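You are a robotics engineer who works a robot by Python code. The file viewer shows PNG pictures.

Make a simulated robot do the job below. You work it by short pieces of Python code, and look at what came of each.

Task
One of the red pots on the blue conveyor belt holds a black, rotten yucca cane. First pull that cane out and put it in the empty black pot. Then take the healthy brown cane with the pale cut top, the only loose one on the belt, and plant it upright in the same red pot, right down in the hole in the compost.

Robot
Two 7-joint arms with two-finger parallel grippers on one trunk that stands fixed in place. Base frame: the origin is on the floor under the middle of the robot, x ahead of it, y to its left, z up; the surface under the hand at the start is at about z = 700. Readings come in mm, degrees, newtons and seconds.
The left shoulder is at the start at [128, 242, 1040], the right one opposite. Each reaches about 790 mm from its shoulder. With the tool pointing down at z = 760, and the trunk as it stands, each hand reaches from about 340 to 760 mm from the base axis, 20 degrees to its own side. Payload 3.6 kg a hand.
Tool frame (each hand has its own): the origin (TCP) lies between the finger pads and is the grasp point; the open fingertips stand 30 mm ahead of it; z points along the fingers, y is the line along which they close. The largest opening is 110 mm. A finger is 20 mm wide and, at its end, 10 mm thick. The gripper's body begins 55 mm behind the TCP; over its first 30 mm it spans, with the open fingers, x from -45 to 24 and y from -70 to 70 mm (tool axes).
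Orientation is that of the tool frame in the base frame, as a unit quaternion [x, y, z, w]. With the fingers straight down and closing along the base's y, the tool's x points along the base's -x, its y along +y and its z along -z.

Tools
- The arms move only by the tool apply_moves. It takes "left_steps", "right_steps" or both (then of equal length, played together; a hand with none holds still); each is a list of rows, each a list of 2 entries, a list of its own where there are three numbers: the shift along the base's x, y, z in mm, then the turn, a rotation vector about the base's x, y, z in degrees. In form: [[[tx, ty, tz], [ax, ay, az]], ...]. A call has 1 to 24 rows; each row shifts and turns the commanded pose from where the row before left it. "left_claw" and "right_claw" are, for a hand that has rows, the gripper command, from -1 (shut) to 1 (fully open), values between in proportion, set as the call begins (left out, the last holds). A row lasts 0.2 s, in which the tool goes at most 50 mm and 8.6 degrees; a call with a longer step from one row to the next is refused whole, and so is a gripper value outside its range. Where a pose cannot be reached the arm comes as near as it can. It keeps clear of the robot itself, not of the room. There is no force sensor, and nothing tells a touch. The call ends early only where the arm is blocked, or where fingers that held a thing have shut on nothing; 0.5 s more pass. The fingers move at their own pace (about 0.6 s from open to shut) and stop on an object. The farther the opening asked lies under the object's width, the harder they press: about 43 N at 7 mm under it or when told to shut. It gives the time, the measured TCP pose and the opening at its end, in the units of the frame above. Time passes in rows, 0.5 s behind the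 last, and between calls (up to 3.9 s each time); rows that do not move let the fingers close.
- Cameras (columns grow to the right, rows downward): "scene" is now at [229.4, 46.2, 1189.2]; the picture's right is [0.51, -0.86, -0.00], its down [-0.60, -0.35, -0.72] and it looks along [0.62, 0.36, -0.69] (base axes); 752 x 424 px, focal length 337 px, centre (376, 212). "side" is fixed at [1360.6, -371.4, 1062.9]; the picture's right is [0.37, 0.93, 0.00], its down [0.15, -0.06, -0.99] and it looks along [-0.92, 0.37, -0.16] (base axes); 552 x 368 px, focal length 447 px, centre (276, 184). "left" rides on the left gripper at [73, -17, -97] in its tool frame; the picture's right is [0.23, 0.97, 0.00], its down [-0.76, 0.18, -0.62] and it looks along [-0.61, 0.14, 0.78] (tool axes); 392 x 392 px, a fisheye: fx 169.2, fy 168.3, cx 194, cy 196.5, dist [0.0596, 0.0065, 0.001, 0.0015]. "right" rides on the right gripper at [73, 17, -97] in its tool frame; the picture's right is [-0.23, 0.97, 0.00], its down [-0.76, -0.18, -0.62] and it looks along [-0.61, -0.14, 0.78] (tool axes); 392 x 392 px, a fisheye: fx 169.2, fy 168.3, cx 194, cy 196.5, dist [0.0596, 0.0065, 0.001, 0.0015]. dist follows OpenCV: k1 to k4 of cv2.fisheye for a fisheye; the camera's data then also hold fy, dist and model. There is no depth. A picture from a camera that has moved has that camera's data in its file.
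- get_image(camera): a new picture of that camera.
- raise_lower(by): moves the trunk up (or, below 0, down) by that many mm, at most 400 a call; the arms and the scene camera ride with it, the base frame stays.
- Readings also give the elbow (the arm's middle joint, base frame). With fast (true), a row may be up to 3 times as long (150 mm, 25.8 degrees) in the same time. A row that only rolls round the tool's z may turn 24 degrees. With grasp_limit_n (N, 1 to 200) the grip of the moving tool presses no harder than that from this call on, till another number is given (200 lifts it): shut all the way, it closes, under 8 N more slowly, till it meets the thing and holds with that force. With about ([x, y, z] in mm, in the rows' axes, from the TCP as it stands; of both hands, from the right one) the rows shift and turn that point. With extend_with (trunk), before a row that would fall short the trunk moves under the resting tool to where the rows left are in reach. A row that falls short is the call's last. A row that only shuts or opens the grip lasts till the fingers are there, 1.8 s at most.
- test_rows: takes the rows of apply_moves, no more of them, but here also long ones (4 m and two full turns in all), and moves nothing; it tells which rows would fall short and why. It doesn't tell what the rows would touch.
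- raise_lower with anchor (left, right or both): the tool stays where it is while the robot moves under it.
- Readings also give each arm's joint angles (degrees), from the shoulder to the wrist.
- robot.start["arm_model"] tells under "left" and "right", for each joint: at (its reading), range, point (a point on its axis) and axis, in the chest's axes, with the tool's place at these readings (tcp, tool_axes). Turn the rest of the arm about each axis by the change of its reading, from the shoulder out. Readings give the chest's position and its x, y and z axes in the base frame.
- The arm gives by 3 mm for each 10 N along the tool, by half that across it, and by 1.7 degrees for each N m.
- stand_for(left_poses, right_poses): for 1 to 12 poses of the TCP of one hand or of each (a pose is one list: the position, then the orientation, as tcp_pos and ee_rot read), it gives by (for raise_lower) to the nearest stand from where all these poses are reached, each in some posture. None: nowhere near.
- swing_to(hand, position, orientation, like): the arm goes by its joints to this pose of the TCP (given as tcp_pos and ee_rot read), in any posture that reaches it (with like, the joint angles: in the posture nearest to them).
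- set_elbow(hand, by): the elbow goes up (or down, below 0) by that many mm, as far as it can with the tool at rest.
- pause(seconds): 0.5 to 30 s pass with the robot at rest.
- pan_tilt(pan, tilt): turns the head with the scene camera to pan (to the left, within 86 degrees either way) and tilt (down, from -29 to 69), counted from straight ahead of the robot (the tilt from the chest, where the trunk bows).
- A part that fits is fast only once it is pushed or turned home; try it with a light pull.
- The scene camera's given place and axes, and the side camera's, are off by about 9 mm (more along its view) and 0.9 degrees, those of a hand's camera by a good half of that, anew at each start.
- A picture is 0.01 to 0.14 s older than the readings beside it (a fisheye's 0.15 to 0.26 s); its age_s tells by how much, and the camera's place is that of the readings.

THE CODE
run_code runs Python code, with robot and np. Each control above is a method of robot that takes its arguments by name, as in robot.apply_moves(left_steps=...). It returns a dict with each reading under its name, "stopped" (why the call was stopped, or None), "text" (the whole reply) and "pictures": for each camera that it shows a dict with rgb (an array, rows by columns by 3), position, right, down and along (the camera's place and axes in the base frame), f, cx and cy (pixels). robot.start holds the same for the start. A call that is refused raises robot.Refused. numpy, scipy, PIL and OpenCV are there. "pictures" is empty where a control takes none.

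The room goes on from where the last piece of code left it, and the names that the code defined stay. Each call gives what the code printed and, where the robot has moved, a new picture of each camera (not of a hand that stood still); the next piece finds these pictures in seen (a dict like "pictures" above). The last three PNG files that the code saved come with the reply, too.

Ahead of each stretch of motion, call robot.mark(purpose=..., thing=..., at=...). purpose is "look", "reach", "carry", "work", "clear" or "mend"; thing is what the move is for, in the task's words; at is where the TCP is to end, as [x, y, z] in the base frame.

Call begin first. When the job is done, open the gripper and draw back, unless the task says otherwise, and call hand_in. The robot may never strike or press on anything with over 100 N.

Request:
begin()

```text
The code runs in /workdir/runs/start0.
clock: 0.0
left_tcp_pos: [379.2, 380.0, 1041.4]
left_ee_rot: [-0.001, 1.0, 0.0, 0.001]
left_width: 110.0
left_joint angles: [31.2, 129.6, 2.0, 121.3, 163.5, -101.7, 56.6]
left_elbow: [112.1, 478.6, 1244.1]
right_tcp_pos: [544.0, -436.0, 1024.9]
right_ee_rot: [0.0, 1.0, 0.0, 0.0]
right_width: 110.0
right_joint angles: [118.5, -14.1, 72.6, 82.1, 24.3, 144.5, 51.5]
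right_elbow: [430.5, -190.9, 1105.4]
trunk travel left (down, up): [-159.0, 604.0]
chest position: [110.1, 0.3, 1046.0]
chest axes: [[0.9533, -0.0002, -0.302], [0.0002, 1.0, -0.0001], [0.302, 0.0, 0.9533]]
head pan, tilt: [30.3, 43.9]
at 0 s; pictures: scene, right, left, side
```

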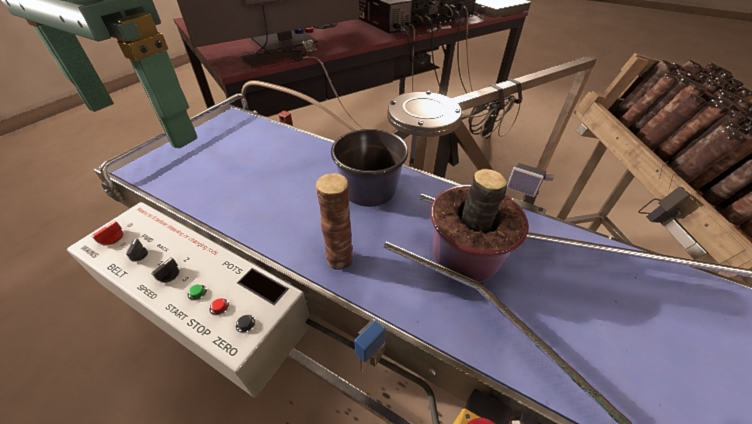

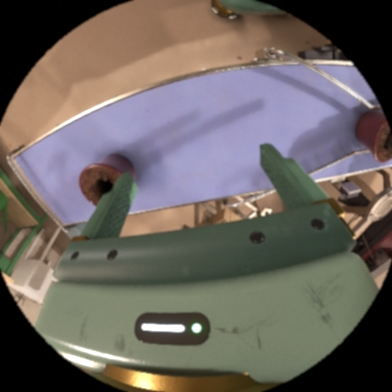

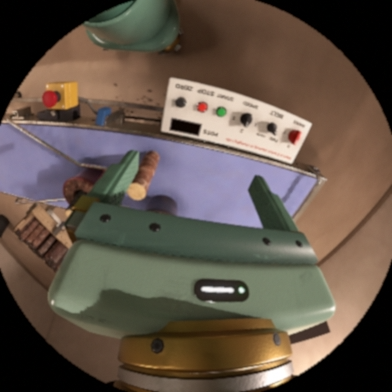

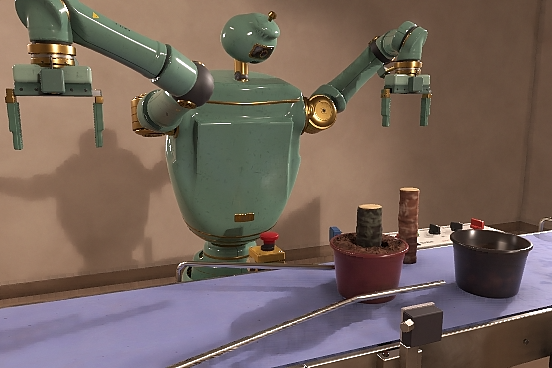

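```python
from PIL import Image
import cv2, json
S=robot.start
print(S.keys())
print(S['arm_model'])
P=S['pictures']
for k,v in P.items():
    print(k,{a:b for a,b in v.items() if a!='rgb'})
def crop(p,box,s,name):
    im=Image.fromarray(p['rgb']).crop(box); im=im.resize((im.width*s,im.height*s),Image.BICUBIC); im.save(name)
crop(P['scene'],(300,110,560,300),5,'a.png')
crop(P['side'],(320,170,552,330),6,'b.png')
```

```text
dict_keys(['stopped', 'text', 'clock', 'left_tcp_pos', 'left_ee_rot', 'left_width', 'left_joint angles', 'left_elbow', 'right_tcp_pos', 'right_ee_rot', 'right_width', 'right_joint angles', 'right_elbow', 'trunk travel left (down, up)', 'chest position', 'chest axes', 'head pan, tilt', 'pictures', 'arm_model'])
{'left': {'at': [31.23, 129.59, 2.05, 121.35, 163.48, -101.67, 56.61], 'range': [[-66.0, 170.0], [-23.0, 147.0], [-147.0, 147.0], [2.0, 144.0], [-164.0, 164.0], [-164.0, 164.0], [-172.0, 172.0]], 'point': [[19.3, 173.6, 0.1], [19.3, 241.6, 0.1], [-11.7, 313.8, 51.1], [-59.4, 481.4, 185.9], [27.0, 461.5, 224.3], [201.2, 379.2, 259.4], [217.9, 379.2, 207.0]], 'axis': [[0.0, -1.0, -0.0001], [0.8548, 0.0, 0.5189], [0.3308, -0.7705, -0.5448], [0.4302, 0.637, -0.6397], [-0.8894, 0.4204, -0.1795], [-0.84, -0.4776, 0.2573], [-0.3033, -0.0004, 0.9529]], 'slides': [False, False, False, False, False, False, False], 'tcp': [258.8, 379.2, 78.4], 'tool_axes': [[-0.9529, -0.0011, -0.3033], [-0.0012, 1.0, 0.0001], [0.3033, 0.0004, -0.9529]]}, 'right': {'at': [118.5, -14.13, 72.58, 82.09, 24.25, 144.49, 51.47], 'range': [[-66.0, 170.0], [-23.0, 147.0], [-147.0, 147.0], [2.0, 144.0], [-164.0, 164.0], [-164.0, 164.0], [-172.0, 172.0]], 'point': [[19.3, -173.8, 0.1], [19.3, -241.8, 0.1], [99.0, -218.9, 43.5], [286.9, -192.6, 155.6], [327.7, -263.2, 207.5], [362.6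, -436.1, 292.5], [379.2, -436.1, 240.1]], 'axis': [[0.0, -1.0, -0.0001], [0.4777, 0.0001, -0.8785], [0.8519, 0.2442, 0.4633], [0.5201, -0.2902, -0.8033], [0.1783, -0.8829, 0.4344], [0.7969, -0.5394, -0.2721], [0.3022, 0.0, -0.9533]], 'slides': [False, False, False, False, False, False, False], 'tcp': [420.0, -436.1, 111.4], 'tool_axes': [[-0.9533, 0.0, -0.3022], [0.0, 1.0, 0.0], [0.3022, 0.0, -0.9533]]}}
scene {'position': array([ 229.4,   46.2, 1189.2]), 'right': array([ 5.050e-01, -8.631e-01, -3.000e-04]), 'down': array([-0.5988, -0.3502, -0.7202]), 'along': array([ 0.6216,  0.3639, -0.6937]), 'f': 336.6, 'cx': 376.0, 'cy': 212.0, 'age_s': 0.037}
right {'position': array([ 471.3, -418.5, 1120.9]), 'right': array([2.282e-01, 9.736e-01, 6.000e-04]), 'down': array([ 0.7612, -0.1788,  0.6234]), 'along': array([ 0.607 , -0.1418, -0.7819]), 'f': 169.2, 'cx': 194.0, 'cy': 196.5, 'fy': 168.3, 'dist': array([0.0596, 0.0065, 0.001 , 0.0015]), 'model': 'fisheye', 'age_s': 0.206}
left {'position': array([ 308.2,  363.1, 1138.4]), 'right': array([-0.2274,  0.9738,  0.0014]), 'down': array([0.7615, 0.1769, 0.6235]), 'along': array([ 0.6069,  0.1429, -0.7818]), 'f': 169.2, 'cx': 194.0, 'cy': 196.5, 'fy': 168.3, 'dist': array([0.0596, 0.0065, 0.001 , 0.0015]), 'model': 'fisheye', 'age_s': 0.24}
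side {'position': array([1360.6, -371.4, 1062.9]), 'right': array([0.3735, 0.9276, 0.    ]), 'down': array([ 0.1479, -0.0595, -0.9872]), 'along': array([-0.9158,  0.3687, -0.1594]), 'f': 447.3, 'cx': 276.0, 'cy': 184.0, 'age_s': 0.058}
at 0 s; pictures: a.png, b.png
```

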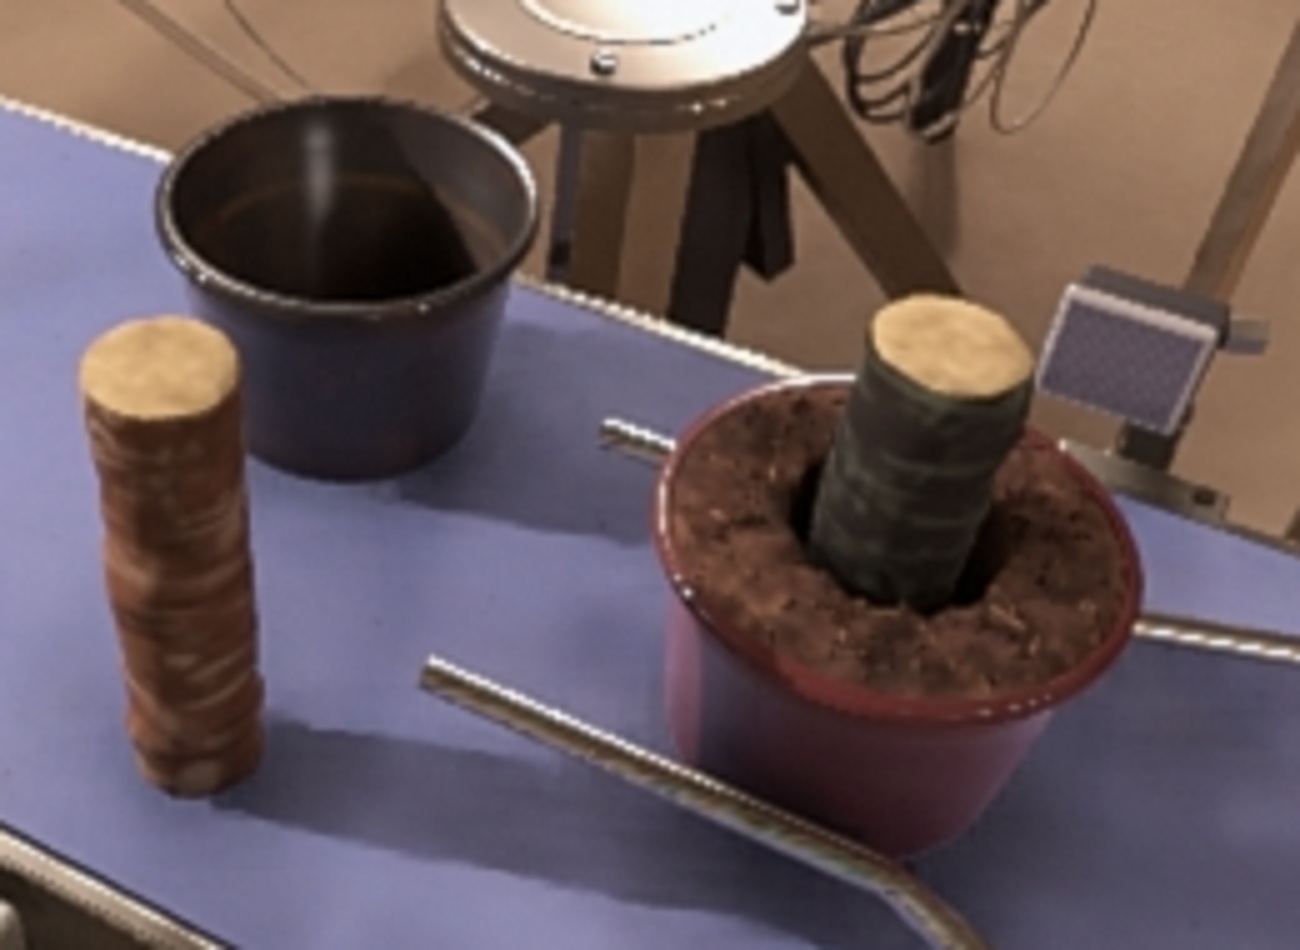

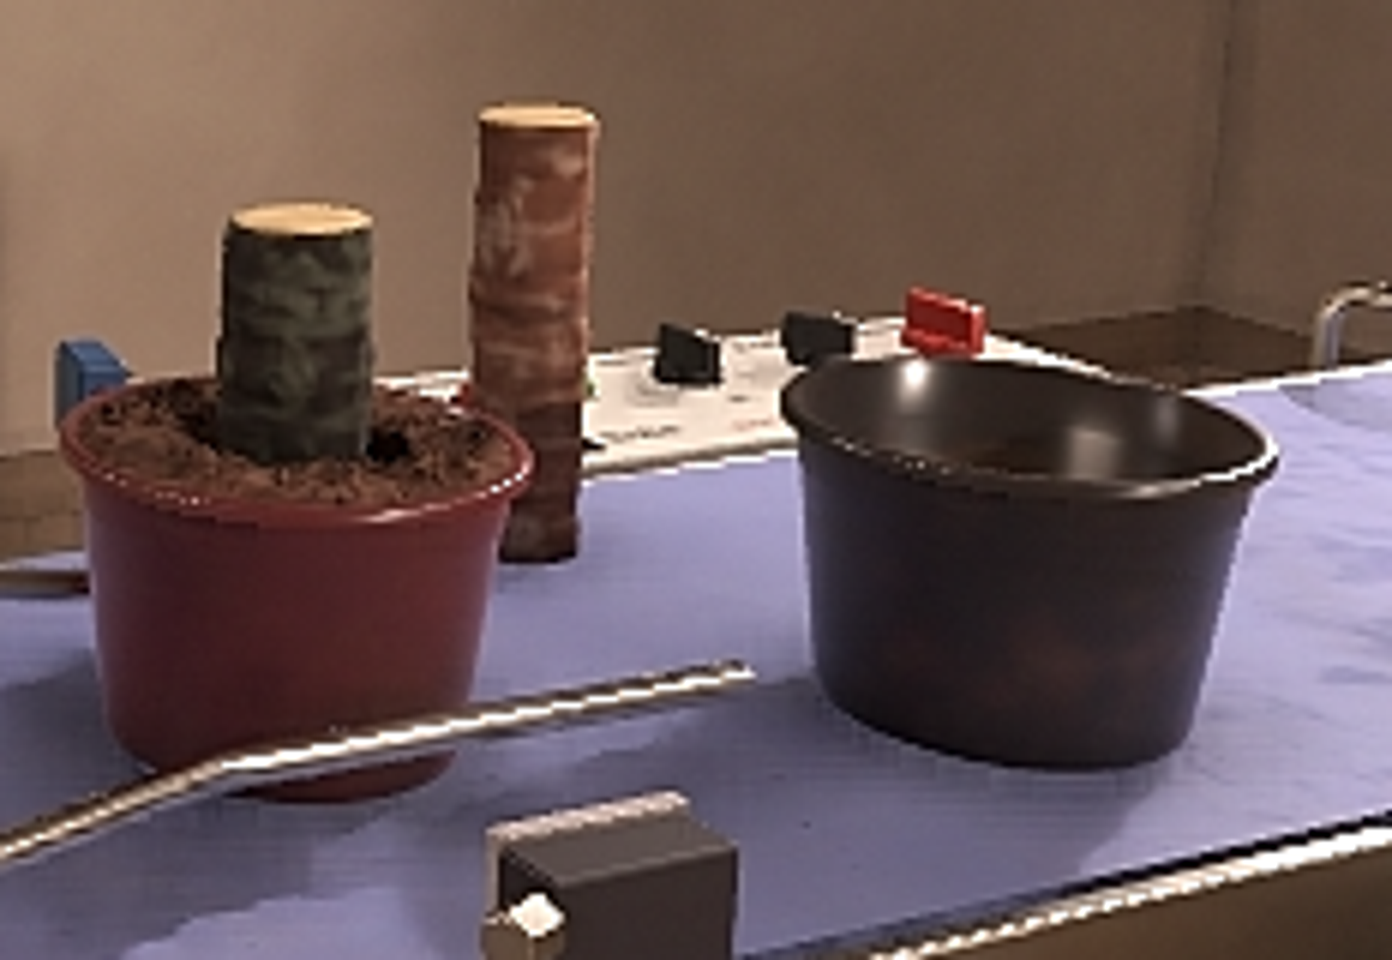

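```python
crop(P['right'],(0,40,392,260),4,'a.png')
crop(P['left'],(30,110,230,260),7,'b.png')
def ray(p,u,v):
    if p.get('model')=='fisheye':
        K=np.array([[p['f'],0,p['cx']],[0,p['fy'],p['cy']],[0,0,1.]])
        x,y=cv2.fisheye.undistortPoints(np.array([[[u,v]]],float),K,np.array(p['dist'],float))[0,0]
    else:
        x=(u-p['cx'])/p['f'];y=(v-p['cy'])/p['f']
    d=x*np.array(p['right'])+y*np.array(p['down'])+np.array(p['along'])
    return np.array(p['position'],float),d/np.linalg.norm(d)
def proj(p,X):
    X=np.atleast_2d(X)-np.array(p['position'])
    c=np.stack([X@p['right'],X@p['down'],X@p['along']],1)
    if p.get('model')=='fisheye':
        r=np.hypot(c[:,0],c[:,1]);t=np.arctan2(r,c[:,2]);k=p['dist']
        td=t*(1+k[0]*t**2+k[1]*t**4+k[2]*t**6+k[3]*t**8)
        return np.stack([p['cx']+p['f']*td*c[:,0]/r,p['cy']+p['fy']*td*c[:,1]/r],1)
    return np.stack([p['cx']+p['f']*c[:,0]/c[:,2],p['cy']+p['f']*c[:,1]/c[:,2]],1)
def tri(rs):
    A=np.zeros((3,3));b=np.zeros(3)
    for o,d in rs:
        M=np.eye(3)-np.outer(d,d);A+=M;b+=M@o
    X=np.linalg.solve(A,b)
    return X.round(1),[round(np.linalg.norm(np.cross(X-o,d)),1) for o,d in rs]
def onz(r,z):
    o,d=r;return (o+d*(z-o[2])/d[2]).round(1)
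sc=lambda x,y:ray(P['scene'],300+x/5-.5,110+y/5-.5)
sd=lambda x,y:ray(P['side'],320+x/6-.5,170+y/6-.5)
print('black top',tri([sc(952,346),sd(301,218)]))
print('brown top',tri([sc(160,367),sd(539,116)]))
print('red rim',tri([sc(895,540),sd(298,447)]))
print('black rim',tri([sc(348,203),sd(1030,425)]))
print('rail ends',tri([sc(603,432),sd(750,672)]))
print('brown base',tri([sc(195,745),sd(528,550)]))
```

```text
black top (array([652.4, 102.1, 883.7]), [np.float64(4.3), np.float64(4.3)])
brown top (array([526.1, 295.9, 883.9]), [np.float64(3.3), np.float64(3.3)])
red rim (array([649.8, 103.3, 807. ]), [np.float64(6.3), np.float64(6.3)])
black rim (array([719.4, 349.4, 808.8]), [np.float64(0.8), np.float64(0.8)])
rail ends (array([721.7, 231.9, 739.2]), [np.float64(3.2), np.float64(3.2)])
brown base (array([525. , 300.2, 708.1]), [np.float64(4.1), np.float64(4.1)])
at 0 s; pictures: a.png, b.png
```

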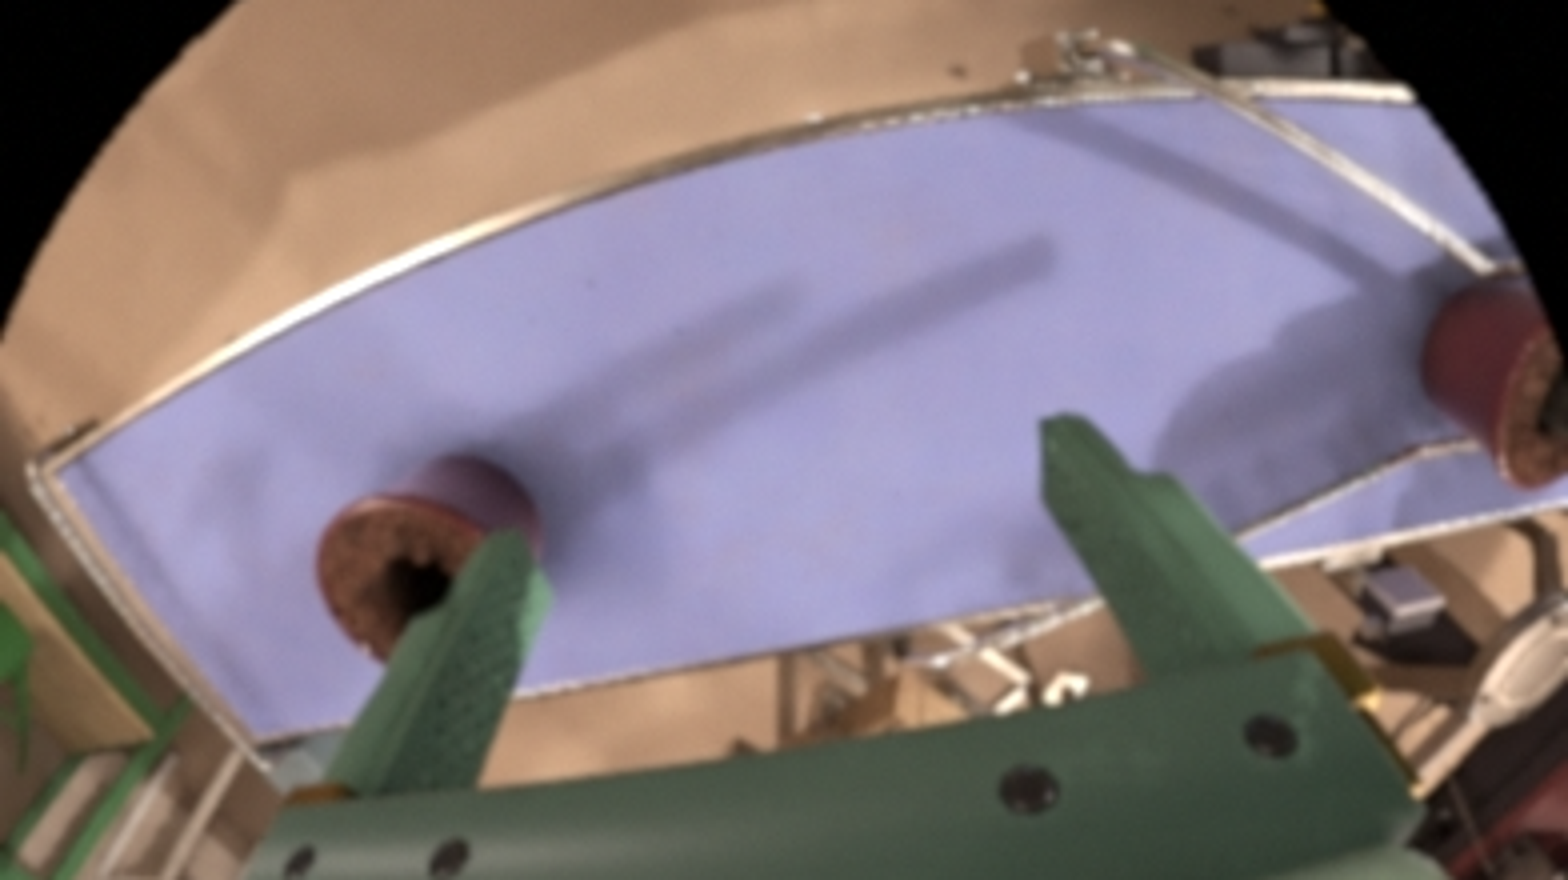

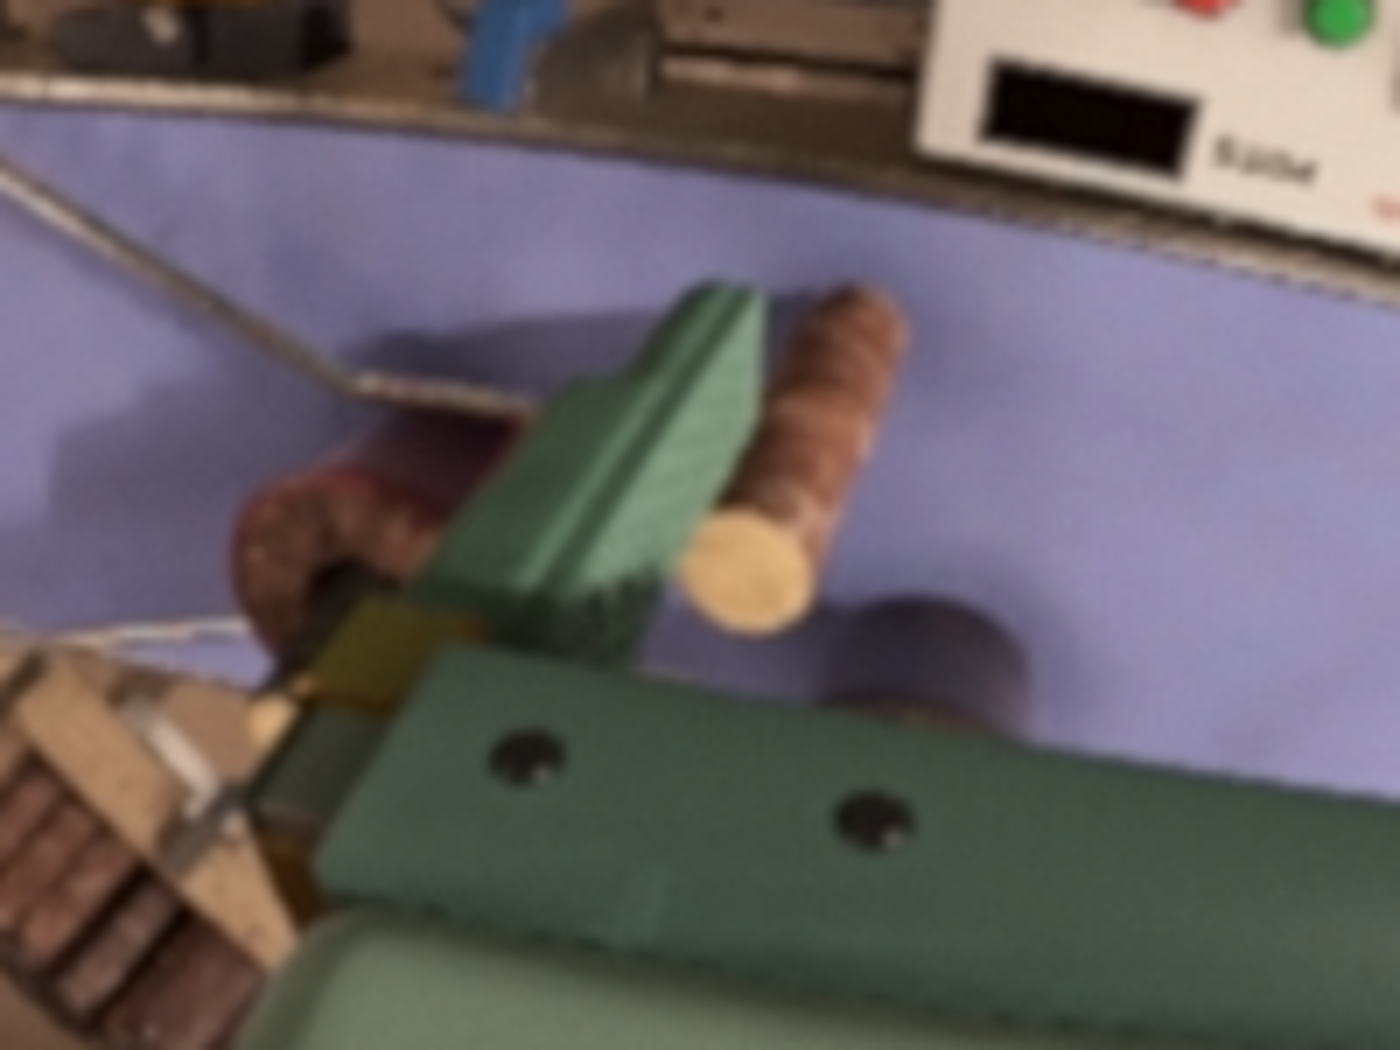

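```python
lf=lambda x,y:ray(P['left'],30+x/7-.5,110+y/7-.5)
print('brown top',tri([sc(160,367),sd(539,116),lf(747,573)]),tri([sd(539,116),lf(747,573)]),tri([sc(160,367),lf(747,573)]))
print(onz(lf(858,332),700))
def T(pts,start,rots=None):
    rows=[];p=np.array(start,float)
    for i,q in enumerate(pts):
        q=np.array(q,float);rows.append([list(q-p),list(rots[i]) if rots else [0,0,0]]);p=q
    return robot.test_rows(left_steps=rows)['text']
pts=[[650,102,950],[650,102,860],[650,102,1000],[719,349,1000],[719,349,860],[719,349,950],[526,296,950],[526,296,860],[526,296,1000],[650,102,1000],[650,102,860]]
print(T(pts,S['left_tcp_pos']))
for a in (-30,30):
    print(a,T(pts,S['left_tcp_pos'],[[0,0,a]]+[[0,0,0]]*10))
```

```text
brown top (array([523.9, 296.6, 882.7]), [np.float64(3.2), np.float64(4.4), np.float64(3.3)]) (array([520.3, 299.7, 884.5]), [np.float64(2.8), np.float64(2.8)]) (array([525.6, 295.7, 878.3]), [np.float64(1.8), np.float64(1.8)])
[533.7 293.  700. ]
left hand would fall short: row 1, 2, 3, 4, 5, 6, 10, 11 (row 1: joint 2 at its end (1 is at the shoulder); short by 101.0 mm and 0.0 degrees; another posture of the arm reaches the last pose; with extend_with the robot looks for a place from which the rows are in reach)
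-30 left hand would fall short: row 1, 2, 3, 4, 5, 6, 10, 11 (row 1: joint 2 at its end (1 is at the shoulder); short by 101.0 mm and 8.0 degrees; another posture of the arm reaches the last pose; with extend_with the robot looks for a place from which the rows are in reach)
30 left hand would fall short: row 1, 2, 3, 4, 5, 6, 10, 11 (row 1: joint 2 at its end (1 is at the shoulder); short by 101.0 mm and 8.0 degrees; another posture of the arm reaches the last pose; with extend_with the robot looks for a place from which the rows are in reach)
at 0 s; pictures: scene, side
```

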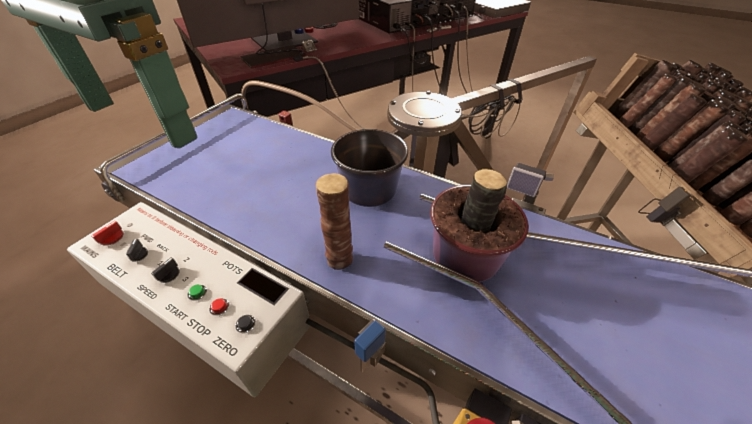

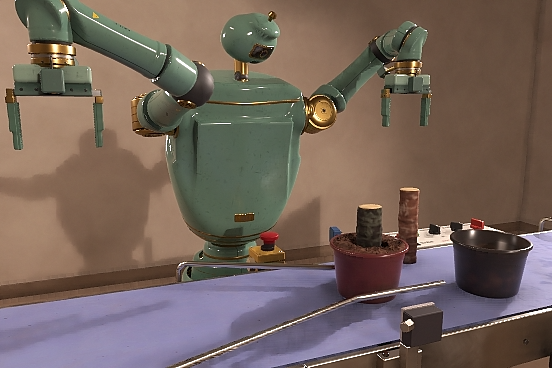

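```python
from scipy.spatial.transform import Rotation as Rot
from scipy.optimize import least_squares
AM=S['arm_model']
CP=np.array(S['chest position']);CA=np.array(S['chest axes']).T
def fk(h,q,CP=CP,CA=CA):
    m=AM[h];R=np.eye(3);t=np.zeros(3);pts=[]
    for i in range(7):
        p=np.array(m['point'][i]);a=np.array(m['axis'][i]);a=a/np.linalg.norm(a)
        pts.append(R@p+t)
        Ri=Rot.from_rotvec(a*np.radians(q[i]-m['at'][i])).as_matrix()
        t=R@(p-Ri@p)+t;R=R@Ri
    X=R@np.array(m['tcp'])+t
    return CA@X+CP, CA@R@np.array(m['tool_axes']).T,[CA@p+CP for p in pts]
print(fk('left',S['left_joint angles']))
R0=Rot.from_quat([0,1,0,0])
def ik(h,X,R,q0,w=0.02,**k):
    rg=np.array(AM[h]['range'])
    def f(q):
        x,r,_=fk(h,q,**k)
        return np.r_[x-X,np.degrees(Rot.from_matrix(r@R.as_matrix().T).as_rotvec())*3,w*(q-q0)]
    s=least_squares(f,np.clip(q0,rg[:,0]+.1,rg[:,1]-.1),bounds=(rg[:,0],rg[:,1]))
    return s.x,np.linalg.norm(s.fun[:6])
rng=np.random.default_rng(0)
rg=np.array(AM['left']['range'])
for X in ([650,102,950],[719,349,1000]):
    print(X)
    for i in range(25):
        q0=np.array(S['left_joint angles']) if i==0 else rng.uniform(rg[:,0],rg[:,1])
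        q,e=ik('left',np.array(X),R0,q0,w=.005)
        if e<2 or i==0: print(q.round(0),round(e,1),fk('left',q)[2][3].round(0),'margin',np.minimum(q-rg[:,0],rg[:,1]-q).min().round(0))
print(robot.stand_for(left_poses=[p+[0,1,0,0] for p in pts]))
```

```text
(array([ 380.59024627,  379.74412322, 1042.41681483]), array([[-9.99996179e-01, -1.73888299e-03,  3.22950192e-04],
       [-1.73499343e-03,  9.99999168e-01,  2.53133479e-04],
       [-3.22858366e-04,  2.72214930e-04, -9.99997105e-01]]), [array([ 128.56361,  173.89614, 1040.24937]), array([ 128.57720661,  241.89614   , 1040.24257108]), array([ 114.46872738,  314.09191669, 1098.23529869]), array([ 109.8128504 ,  481.69324703, 1241.14081891]), array([ 203.80187911,  461.89289097, 1251.59955755]), array([ 380.53911258,  379.77202244, 1232.3594676 ]), array([ 380.57740107,  379.7639619 , 1177.36307902])])
[650, 102, 950]
[-62. 147.  90.  87. 127. -97.  84.] 61.8 [ 401.  387. 1092.] margin 0.0
[ 105.   11.  -63.   60. -164.  145.  167.] 0.0 [ 440.  275. 1042.] margin 0.0
[ 123.   14.  -99.   60. -113.  114. -172.] 0.0 [ 429.  288. 1116.] margin 0.0
[ 129.   12. -111.   60.  -97.  105. -170.] 0.0 [ 422.  281. 1143.] margin 2.0
[ 121.   14.  -95.   60.  141. -116.   85.] 0.0 [ 431.  288. 1110.] margin 23.0
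[ 134.    9. -123.   60.  -83.   98. -170.] 0.0 [ 415.  269. 1165.] margin 2.0
[ 100.    7.  -50.   60.  135. -164.  117.] 0.0 [ 441.  259. 1017.] margin 0.0
[ 111.   13.  -75.   60.  134. -133.   96.] 0.0 [ 438.  285. 1066.] margin 30.0
[719, 349, 1000]
[ -58.  147.   90.   45.  133. -120.   53.] 30.0 [ 397.  387. 1111.] margin 0.0
{'stopped': None, 'text': 'by: None', 'by': None, 'pictures': {}}
at 0 s; pictures: scene, side
```

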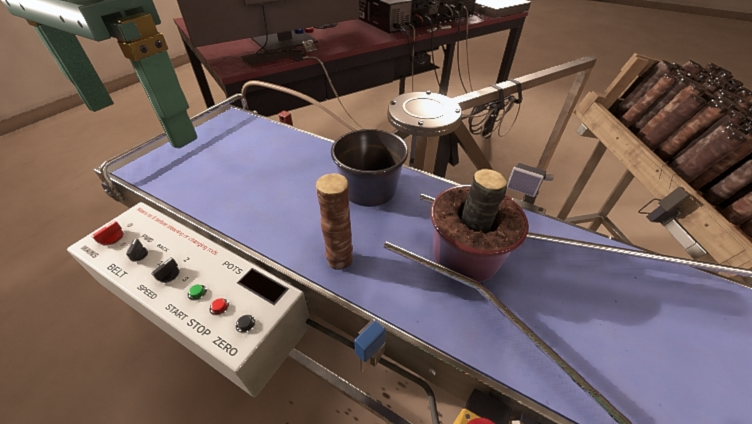

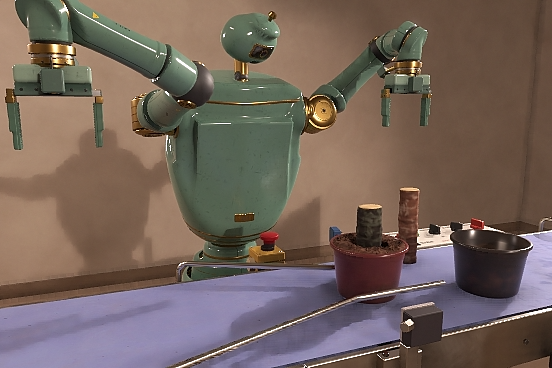

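```python
def Rt(lean,yaw): return Rot.from_euler('z',yaw,degrees=True)*Rot.from_euler('y',-lean,degrees=True)*R0
print(Rt(30,0).as_matrix().round(2))
from scipy.optimize import minimize
def best(X,R,q0):
    def con(v):
        x,r,_=fk('left',v[:7]);return np.r_[(x-X)/10,np.degrees(Rot.from_matrix(r@R.as_matrix().T).as_rotvec())]
    q,e=ik('left',X,R,q0,w=.005)
    s=minimize(lambda v:-v[7]+1e-4*((v[:7]-q0)**2).sum(),np.r_[q,0],constraints=[{'type':'eq','fun':con},{'type':'ineq','fun':lambda v:np.r_[v[:7]-rg[:,0]-v[7],rg[:,1]-v[:7]-v[7]]}],method='SLSQP',options={'maxiter':60})
    return s.x[:7].round(0),round(s.x[7],1)
q0=np.array(S['left_joint angles'])
def TP(poses,p=None,R=None):
    p=np.array(S['left_tcp_pos']) if p is None else np.array(p);R=Rot.from_quat(S['left_ee_rot']) if R is None else R;rows=[]
    for X,R1 in poses:
        rows.append([list(np.array(X)-p),list(np.degrees((R1*R.inv()).as_rotvec()))]);p=np.array(X,float);R=R1
    return robot.test_rows(left_steps=rows)['text']
for lean in (25,35,45):
  for yaw in (-30,-45,-60):
    print(lean,yaw,[best(np.array([650,102,z]),Rt(lean,yaw),q0) for z in (855,1000)])
for lean in (25,35,45):
  for yaw in (-20,0):
    print('B',lean,yaw,[best(np.array([719,349,z]),Rt(lean,yaw),q0) for z in (855,1000)])
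```

```text
[[-0.87  0.    0.5 ]
 [ 0.    1.    0.  ]
 [-0.5   0.   -0.87]]
25 -30 [(array([-68., 149.,  82.,  91., 100., -74.,  55.]), np.float64(-2.5)), (array([-54., 151.,  87.,  85., 120., -89.,  54.]), np.float64(-4.3))]
25 -45 [(array([-68., 149.,  80.,  88., 108., -69.,  32.]), np.float64(-1.6)), (array([-55., 150.,  87.,  82., 126., -87.,  34.]), np.float64(-3.4))]
25 -60 [(array([-68., 149.,  80.,  84., 118., -69.,   9.]), np.float64(-1.9)), (array([-56., 151.,  87.,  78., 134., -88.,  15.]), np.float64(-3.9))]
35 -30 [(array([-65., 146.,  74.,  98.,  86., -58.,  59.]), np.float64(1.2)), (array([-55., 146.,  87.,  94., 108., -78.,  56.]), np.float64(1.0))]
35 -45 [(array([-64., 145.,  72.,  95.,  99., -50.,  31.]), np.float64(2.4)), (array([-56., 145.,  87.,  91., 117., -73.,  33.]), np.float64(2.4))]
35 -60 [(array([-64., 145.,  72.,  89., 118., -49.,   1.]), np.float64(2.2)), (array([-57., 145.,  87.,  85., 129., -74.,  10.]), np.float64(2.0))]
45 -30 [(array([-62., 143.,  67., 104.,  67., -46.,  71.]), np.float64(3.7)), (array([-57., 141.,  87., 102.,  94., -68.,  60.]), np.float64(5.7))]
45 -45 [(array([-61., 142.,  65., 100.,  84., -33.,  36.]), np.float64(5.2)), (array([-58., 139.,  87.,  98., 107., -60.,  32.]), np.float64(7.6))]
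45 -60 [(array([-61., 142.,  64.,  92., 121., -31., -11.]), np.float64(4.9)), (array([-59., 140.,  87.,  90., 125., -60.,   4.]), np.float64(7.2))]
B 25 -20 [(array([-56., 137.,  56.,  67., 127., -58.,  13.]), np.float64(9.9)), (array([-56., 137.,  86.,  60., 125., -92.,  25.]), np.float64(10.0))]
B 25 0 [(array([-57., 138.,  59.,  71., 113., -61.,  45.]), np.float64(9.5)), (array([-56., 137.,  86.,  65., 117., -94.,  51.]), np.float64(9.5))]
B 35 -20 [(array([-52., 133.,  49.,  76., 121., -40.,  10.]), np.float64(13.8)), (array([-50., 131.,  74.,  71., 123., -72.,  20.]), np.float64(16.3))]
B 35 0 [(array([-53., 134.,  52.,  81.,  96., -47.,  54.]), np.float64(13.0)), (array([-51., 132.,  76.,  77., 108., -77.,  52.]), np.float64(15.3))]
B 45 -20 [(array([-50., 131.,  43.,  82., 113., -22.,  10.]), np.float64(16.5)), (array([-45., 126.,  65.,  80., 118., -53.,  17.]), np.float64(21.0))]
B 45 0 [(array([-51., 132.,  47.,  88.,  72., -37.,  71.]), np.float64(15.3)), (array([-46., 127.,  69.,  86.,  95., -62.,  57.]), np.float64(19.5))]
at 0 s; pictures: none, as the robot has not moved
```

```python
qn=np.array([90,30,-80,85,120,-85,55.])
for lean,yaw in ((20,-20),(25,-20),(25,0)):
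    print(lean,yaw)
    for X in ([620,113,975],[650,102,858],[650,102,1000],[719,349,1000],[719,349,855],[524,297,950],[524,297,855]):
        q,e=ik('left',np.array(X),Rt(lean,yaw),qn,w=.01)
        print('  ',X,q.round(0),round(e,1),fk('left',q)[2][3].round(0))
q1,e=ik('left',np.array([620,113,975]),Rt(25,-20),qn,w=.01)
for t in np.linspace(0,1,11):
    x,r,pp=fk('left',q0+(q1-q0)*t);print(x.round(0),r[:,2].round(2),pp[3].round(0))
```

```text
20 -20
   [620, 113, 975] [ 118.   30.  -84.   92.  119. -104.   75.] 0.0 [ 407.  375. 1096.]
   [650, 102, 858] [103.  27. -85.  87. 101. -93.  69.] 0.0 [ 419.  358. 1022.]
   [650, 102, 1000] [ 120.   25.  -84.   81.  121. -105.   70.] 0.0 [ 416.  346. 1109.]
   [719, 349, 1000] [ 116.   38.  -75.   53.  120. -109.   30.] 0.0 [ 387.  413. 1085.]
   [719, 349, 855] [100.  43. -77.  62. 108. -89.  24.] 0.0 [ 376.  433. 1014.]
   [524, 297, 950] [ 108.   68.  -74.  119.  122. -106.   65.] 0.0 [ 271.  521. 1051.]
   [524, 297, 855] [ 94.  70. -76. 122. 104. -91.  59.] 0.0 [ 260.  525. 1016.]
25 -20
   [620, 113, 975] [ 116.   33.  -82.   97.  112. -101.   76.] 0.0 [ 403.  386. 1086.]
   [650, 102, 858] [101.  29. -83.  92.  94. -90.  70.] 0.0 [ 414.  369. 1012.]
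   [650, 102, 1000] [ 119.   27.  -82.   86.  115. -102.   71.] 0.0 [ 413.  359. 1100.]
   [719, 349, 1000] [ 114.   42.  -73.   60.  117. -103.   30.] 0.0 [ 376.  431. 1075.]
   [719, 349, 855] [ 98.  46. -75.  67. 105. -83.  24.] 0.0 [ 364.  447. 1008.]
   [524, 297, 950] [ 105.   71.  -71.  122.  116. -101.   63.] 0.0 [ 257.  528. 1045.]
   [524, 297, 855] [ 92.  73. -75. 125.  97. -85.  58.] 0.0 [ 246.  531. 1015.]
25 0
   [620, 113, 975] [ 122.   29.  -90.   96.  113. -104.  100.] 0.0 [ 407.  368. 1112.]
   [650, 102, 858] [105.  26. -88.  91.  94. -97.  96.] 0.0 [ 422.  351. 1026.]
   [650, 102, 1000] [ 124.   24.  -89.   85.  115. -104.   95.] 0.0 [ 414.  341. 1124.]
   [719, 349, 1000] [ 116.   42.  -79.   65.  111. -103.   54.] 0.0 [ 376.  430. 1083.]
   [719, 349, 855] [100.  46. -80.  71.  97. -84.  51.] 0.0 [ 366.  445. 1015.]
   [524, 297, 950] [ 110.   68.  -76.  125.  114. -108.   91.] 0.0 [ 272.  520. 1054.]
   [524, 297, 855] [ 94.  69. -77. 127.  94. -95.  87.] 0.0 [ 264.  523. 1014.]
[ 381.  380. 1042.] [ 0.  0. -1.] [ 110.  482. 1241.]
[ 391.  409. 1028.] [ 0.09 -0.11 -0.99] [  98.  514. 1193.]
[ 408.  425. 1005.] [ 0.16 -0.21 -0.96] [ 102.  537. 1141.]
[432. 424. 979.] [ 0.2  -0.3  -0.93] [ 121.  551. 1092.]
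[464. 407. 955.] [ 0.22 -0.37 -0.9 ] [ 153.  554. 1051.]
[499. 375. 938.] [ 0.22 -0.41 -0.88] [ 197.  547. 1021.]
[534. 330. 930.] [ 0.22 -0.42 -0.88] [ 246.  531. 1006.]
[565. 277. 932.] [ 0.22 -0.4  -0.89] [ 295.  505. 1006.]
[590. 220. 941.] [ 0.24 -0.35 -0.91] [ 341.  471. 1021.]
[608. 164. 956.] [ 0.3  -0.26 -0.92] [ 378.  431. 1049.]
[620. 113. 975.] [ 0.4  -0.14 -0.91] [ 403.  386. 1086.]
at 0 s; pictures: none, as the robot has not moved
```

```python
LEAN=22
Xs=np.array([622,113,1030.])
q1,e=ik('left',Xs,Rt(LEAN,-20),qn,w=.01)
print(q1.round(0),e)
lo=1e9
for t in np.linspace(0,1,21):
    x,r,pp=fk('left',q0+(q1-q0)*t)
    lo=min(lo,*[(x+r@np.array([0,s*65,30]))[2] for s in (-1,1)])
print(lo)
assert lo>910
robot.mark(purpose='reach',thing='black rotten yucca cane',at=[651,102,858])
r=robot.swing_to(hand='left',position=list(Xs),orientation=list(Rt(LEAN,-20).as_quat()),like=list(q1))
print(r['text'])
```

```text
[ 124.   29.  -84.   89.  124. -107.   75.] 0.0019342235094670283
900.8933349627692
Traceback (most recent call last):
  File "code7", line 11, in <module>
    assert lo>910
           ^^^^^^
AssertionError
at 0 s; pictures: none, as the robot has not moved
```

```python
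robot.mark(purpose='reach',thing='black rotten yucca cane',at=[651,102,858])
r=robot.swing_to(hand='left',position=list(Xs),orientation=list(Rt(LEAN,-20).as_quat()),like=list(q1))
print(r['text'])
```

```text
clock: 4.0
left_tcp_pos: [621.3, 113.0, 1030.6]
left_ee_rot: [0.172, 0.966, -0.033, 0.188]
left_width: 110.0
left_joint angles: [125.0, 29.4, -84.2, 88.8, 124.5, -106.4, 74.2]
left_elbow: [400.7, 369.6, 1129.1]
right_tcp_pos: [544.3, -435.9, 1024.5]
right_ee_rot: [0.0, 1.0, 0.0, -0.001]
right_width: 110.0
right_joint angles: [118.6, -14.1, 72.6, 82.1, 24.1, 144.6, 51.4]
right_elbow: [428.8, -190.5, 1109.5]
trunk travel left (down, up): [-159.0, 604.0]
chest position: [109.3, -0.2, 1045.1]
chest axes: [[0.953, 0.0, -0.303], [0.0, 1.0, 0.0], [0.303, 0.0, 0.953]]
head pan, tilt: [30.3, 43.9]
at 4 s; pictures: scene, left, side
```

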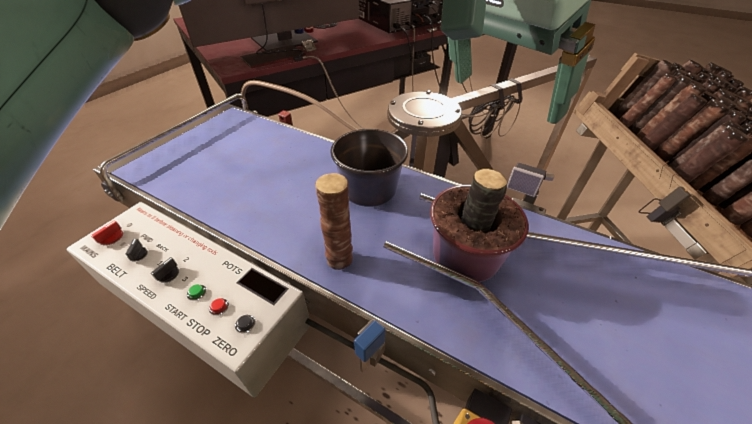

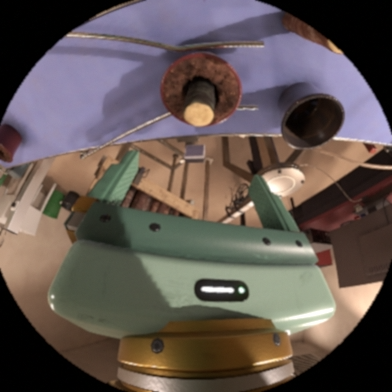

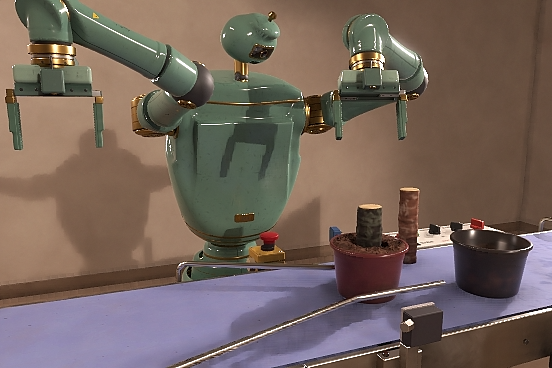

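```python
P1=dict(seen);r1=r
from PIL import ImageDraw
def view(p,box,s,name,curves=(),gain=1.0):
    a=p['rgb']
    if gain!=1: a=(255*(a/255.)**(1/gain)).astype(np.uint8)
    im=Image.fromarray(a).crop(box); im=im.resize((im.width*s,im.height*s),Image.BICUBIC);d=ImageDraw.Draw(im)
    for c in curves:
        uv=(proj(p,c)+.5-np.array(box[:2]))*s
        for u,v in uv: d.ellipse([u-1.5,v-1.5,u+1.5,v+1.5],fill=(0,255,0))
    im.save(name)
def circ(c,rad,n=40):
    t=np.linspace(0,2*np.pi,n,endpoint=False);return np.array(c)+rad*np.stack([np.cos(t),np.sin(t),0*t],1)
def tips(r):
    R=Rot.from_quat(r['left_ee_rot']);w=r['left_width']/2
    return R.apply([[x,s*(w+y),30] for x in (-10,10) for s in (-1,1) for y in (0,10)])+np.array(r['left_tcp_pos'])
C=[circ([652,102,883],24),circ([650,103,807],76),circ([719,349,808],76),circ([524,297,882],22),circ([526,297,700],22),tips(r)]
view(P1['left'],(110,0,360,200),6,'a.png',C)
view(P1['scene'],(300,40,600,290),5,'b.png',C)
view(P1['side'],(310,100,552,320),5,'c.png',C)
```

```text
at 4 s; pictures: a.png, b.png, c.png
```

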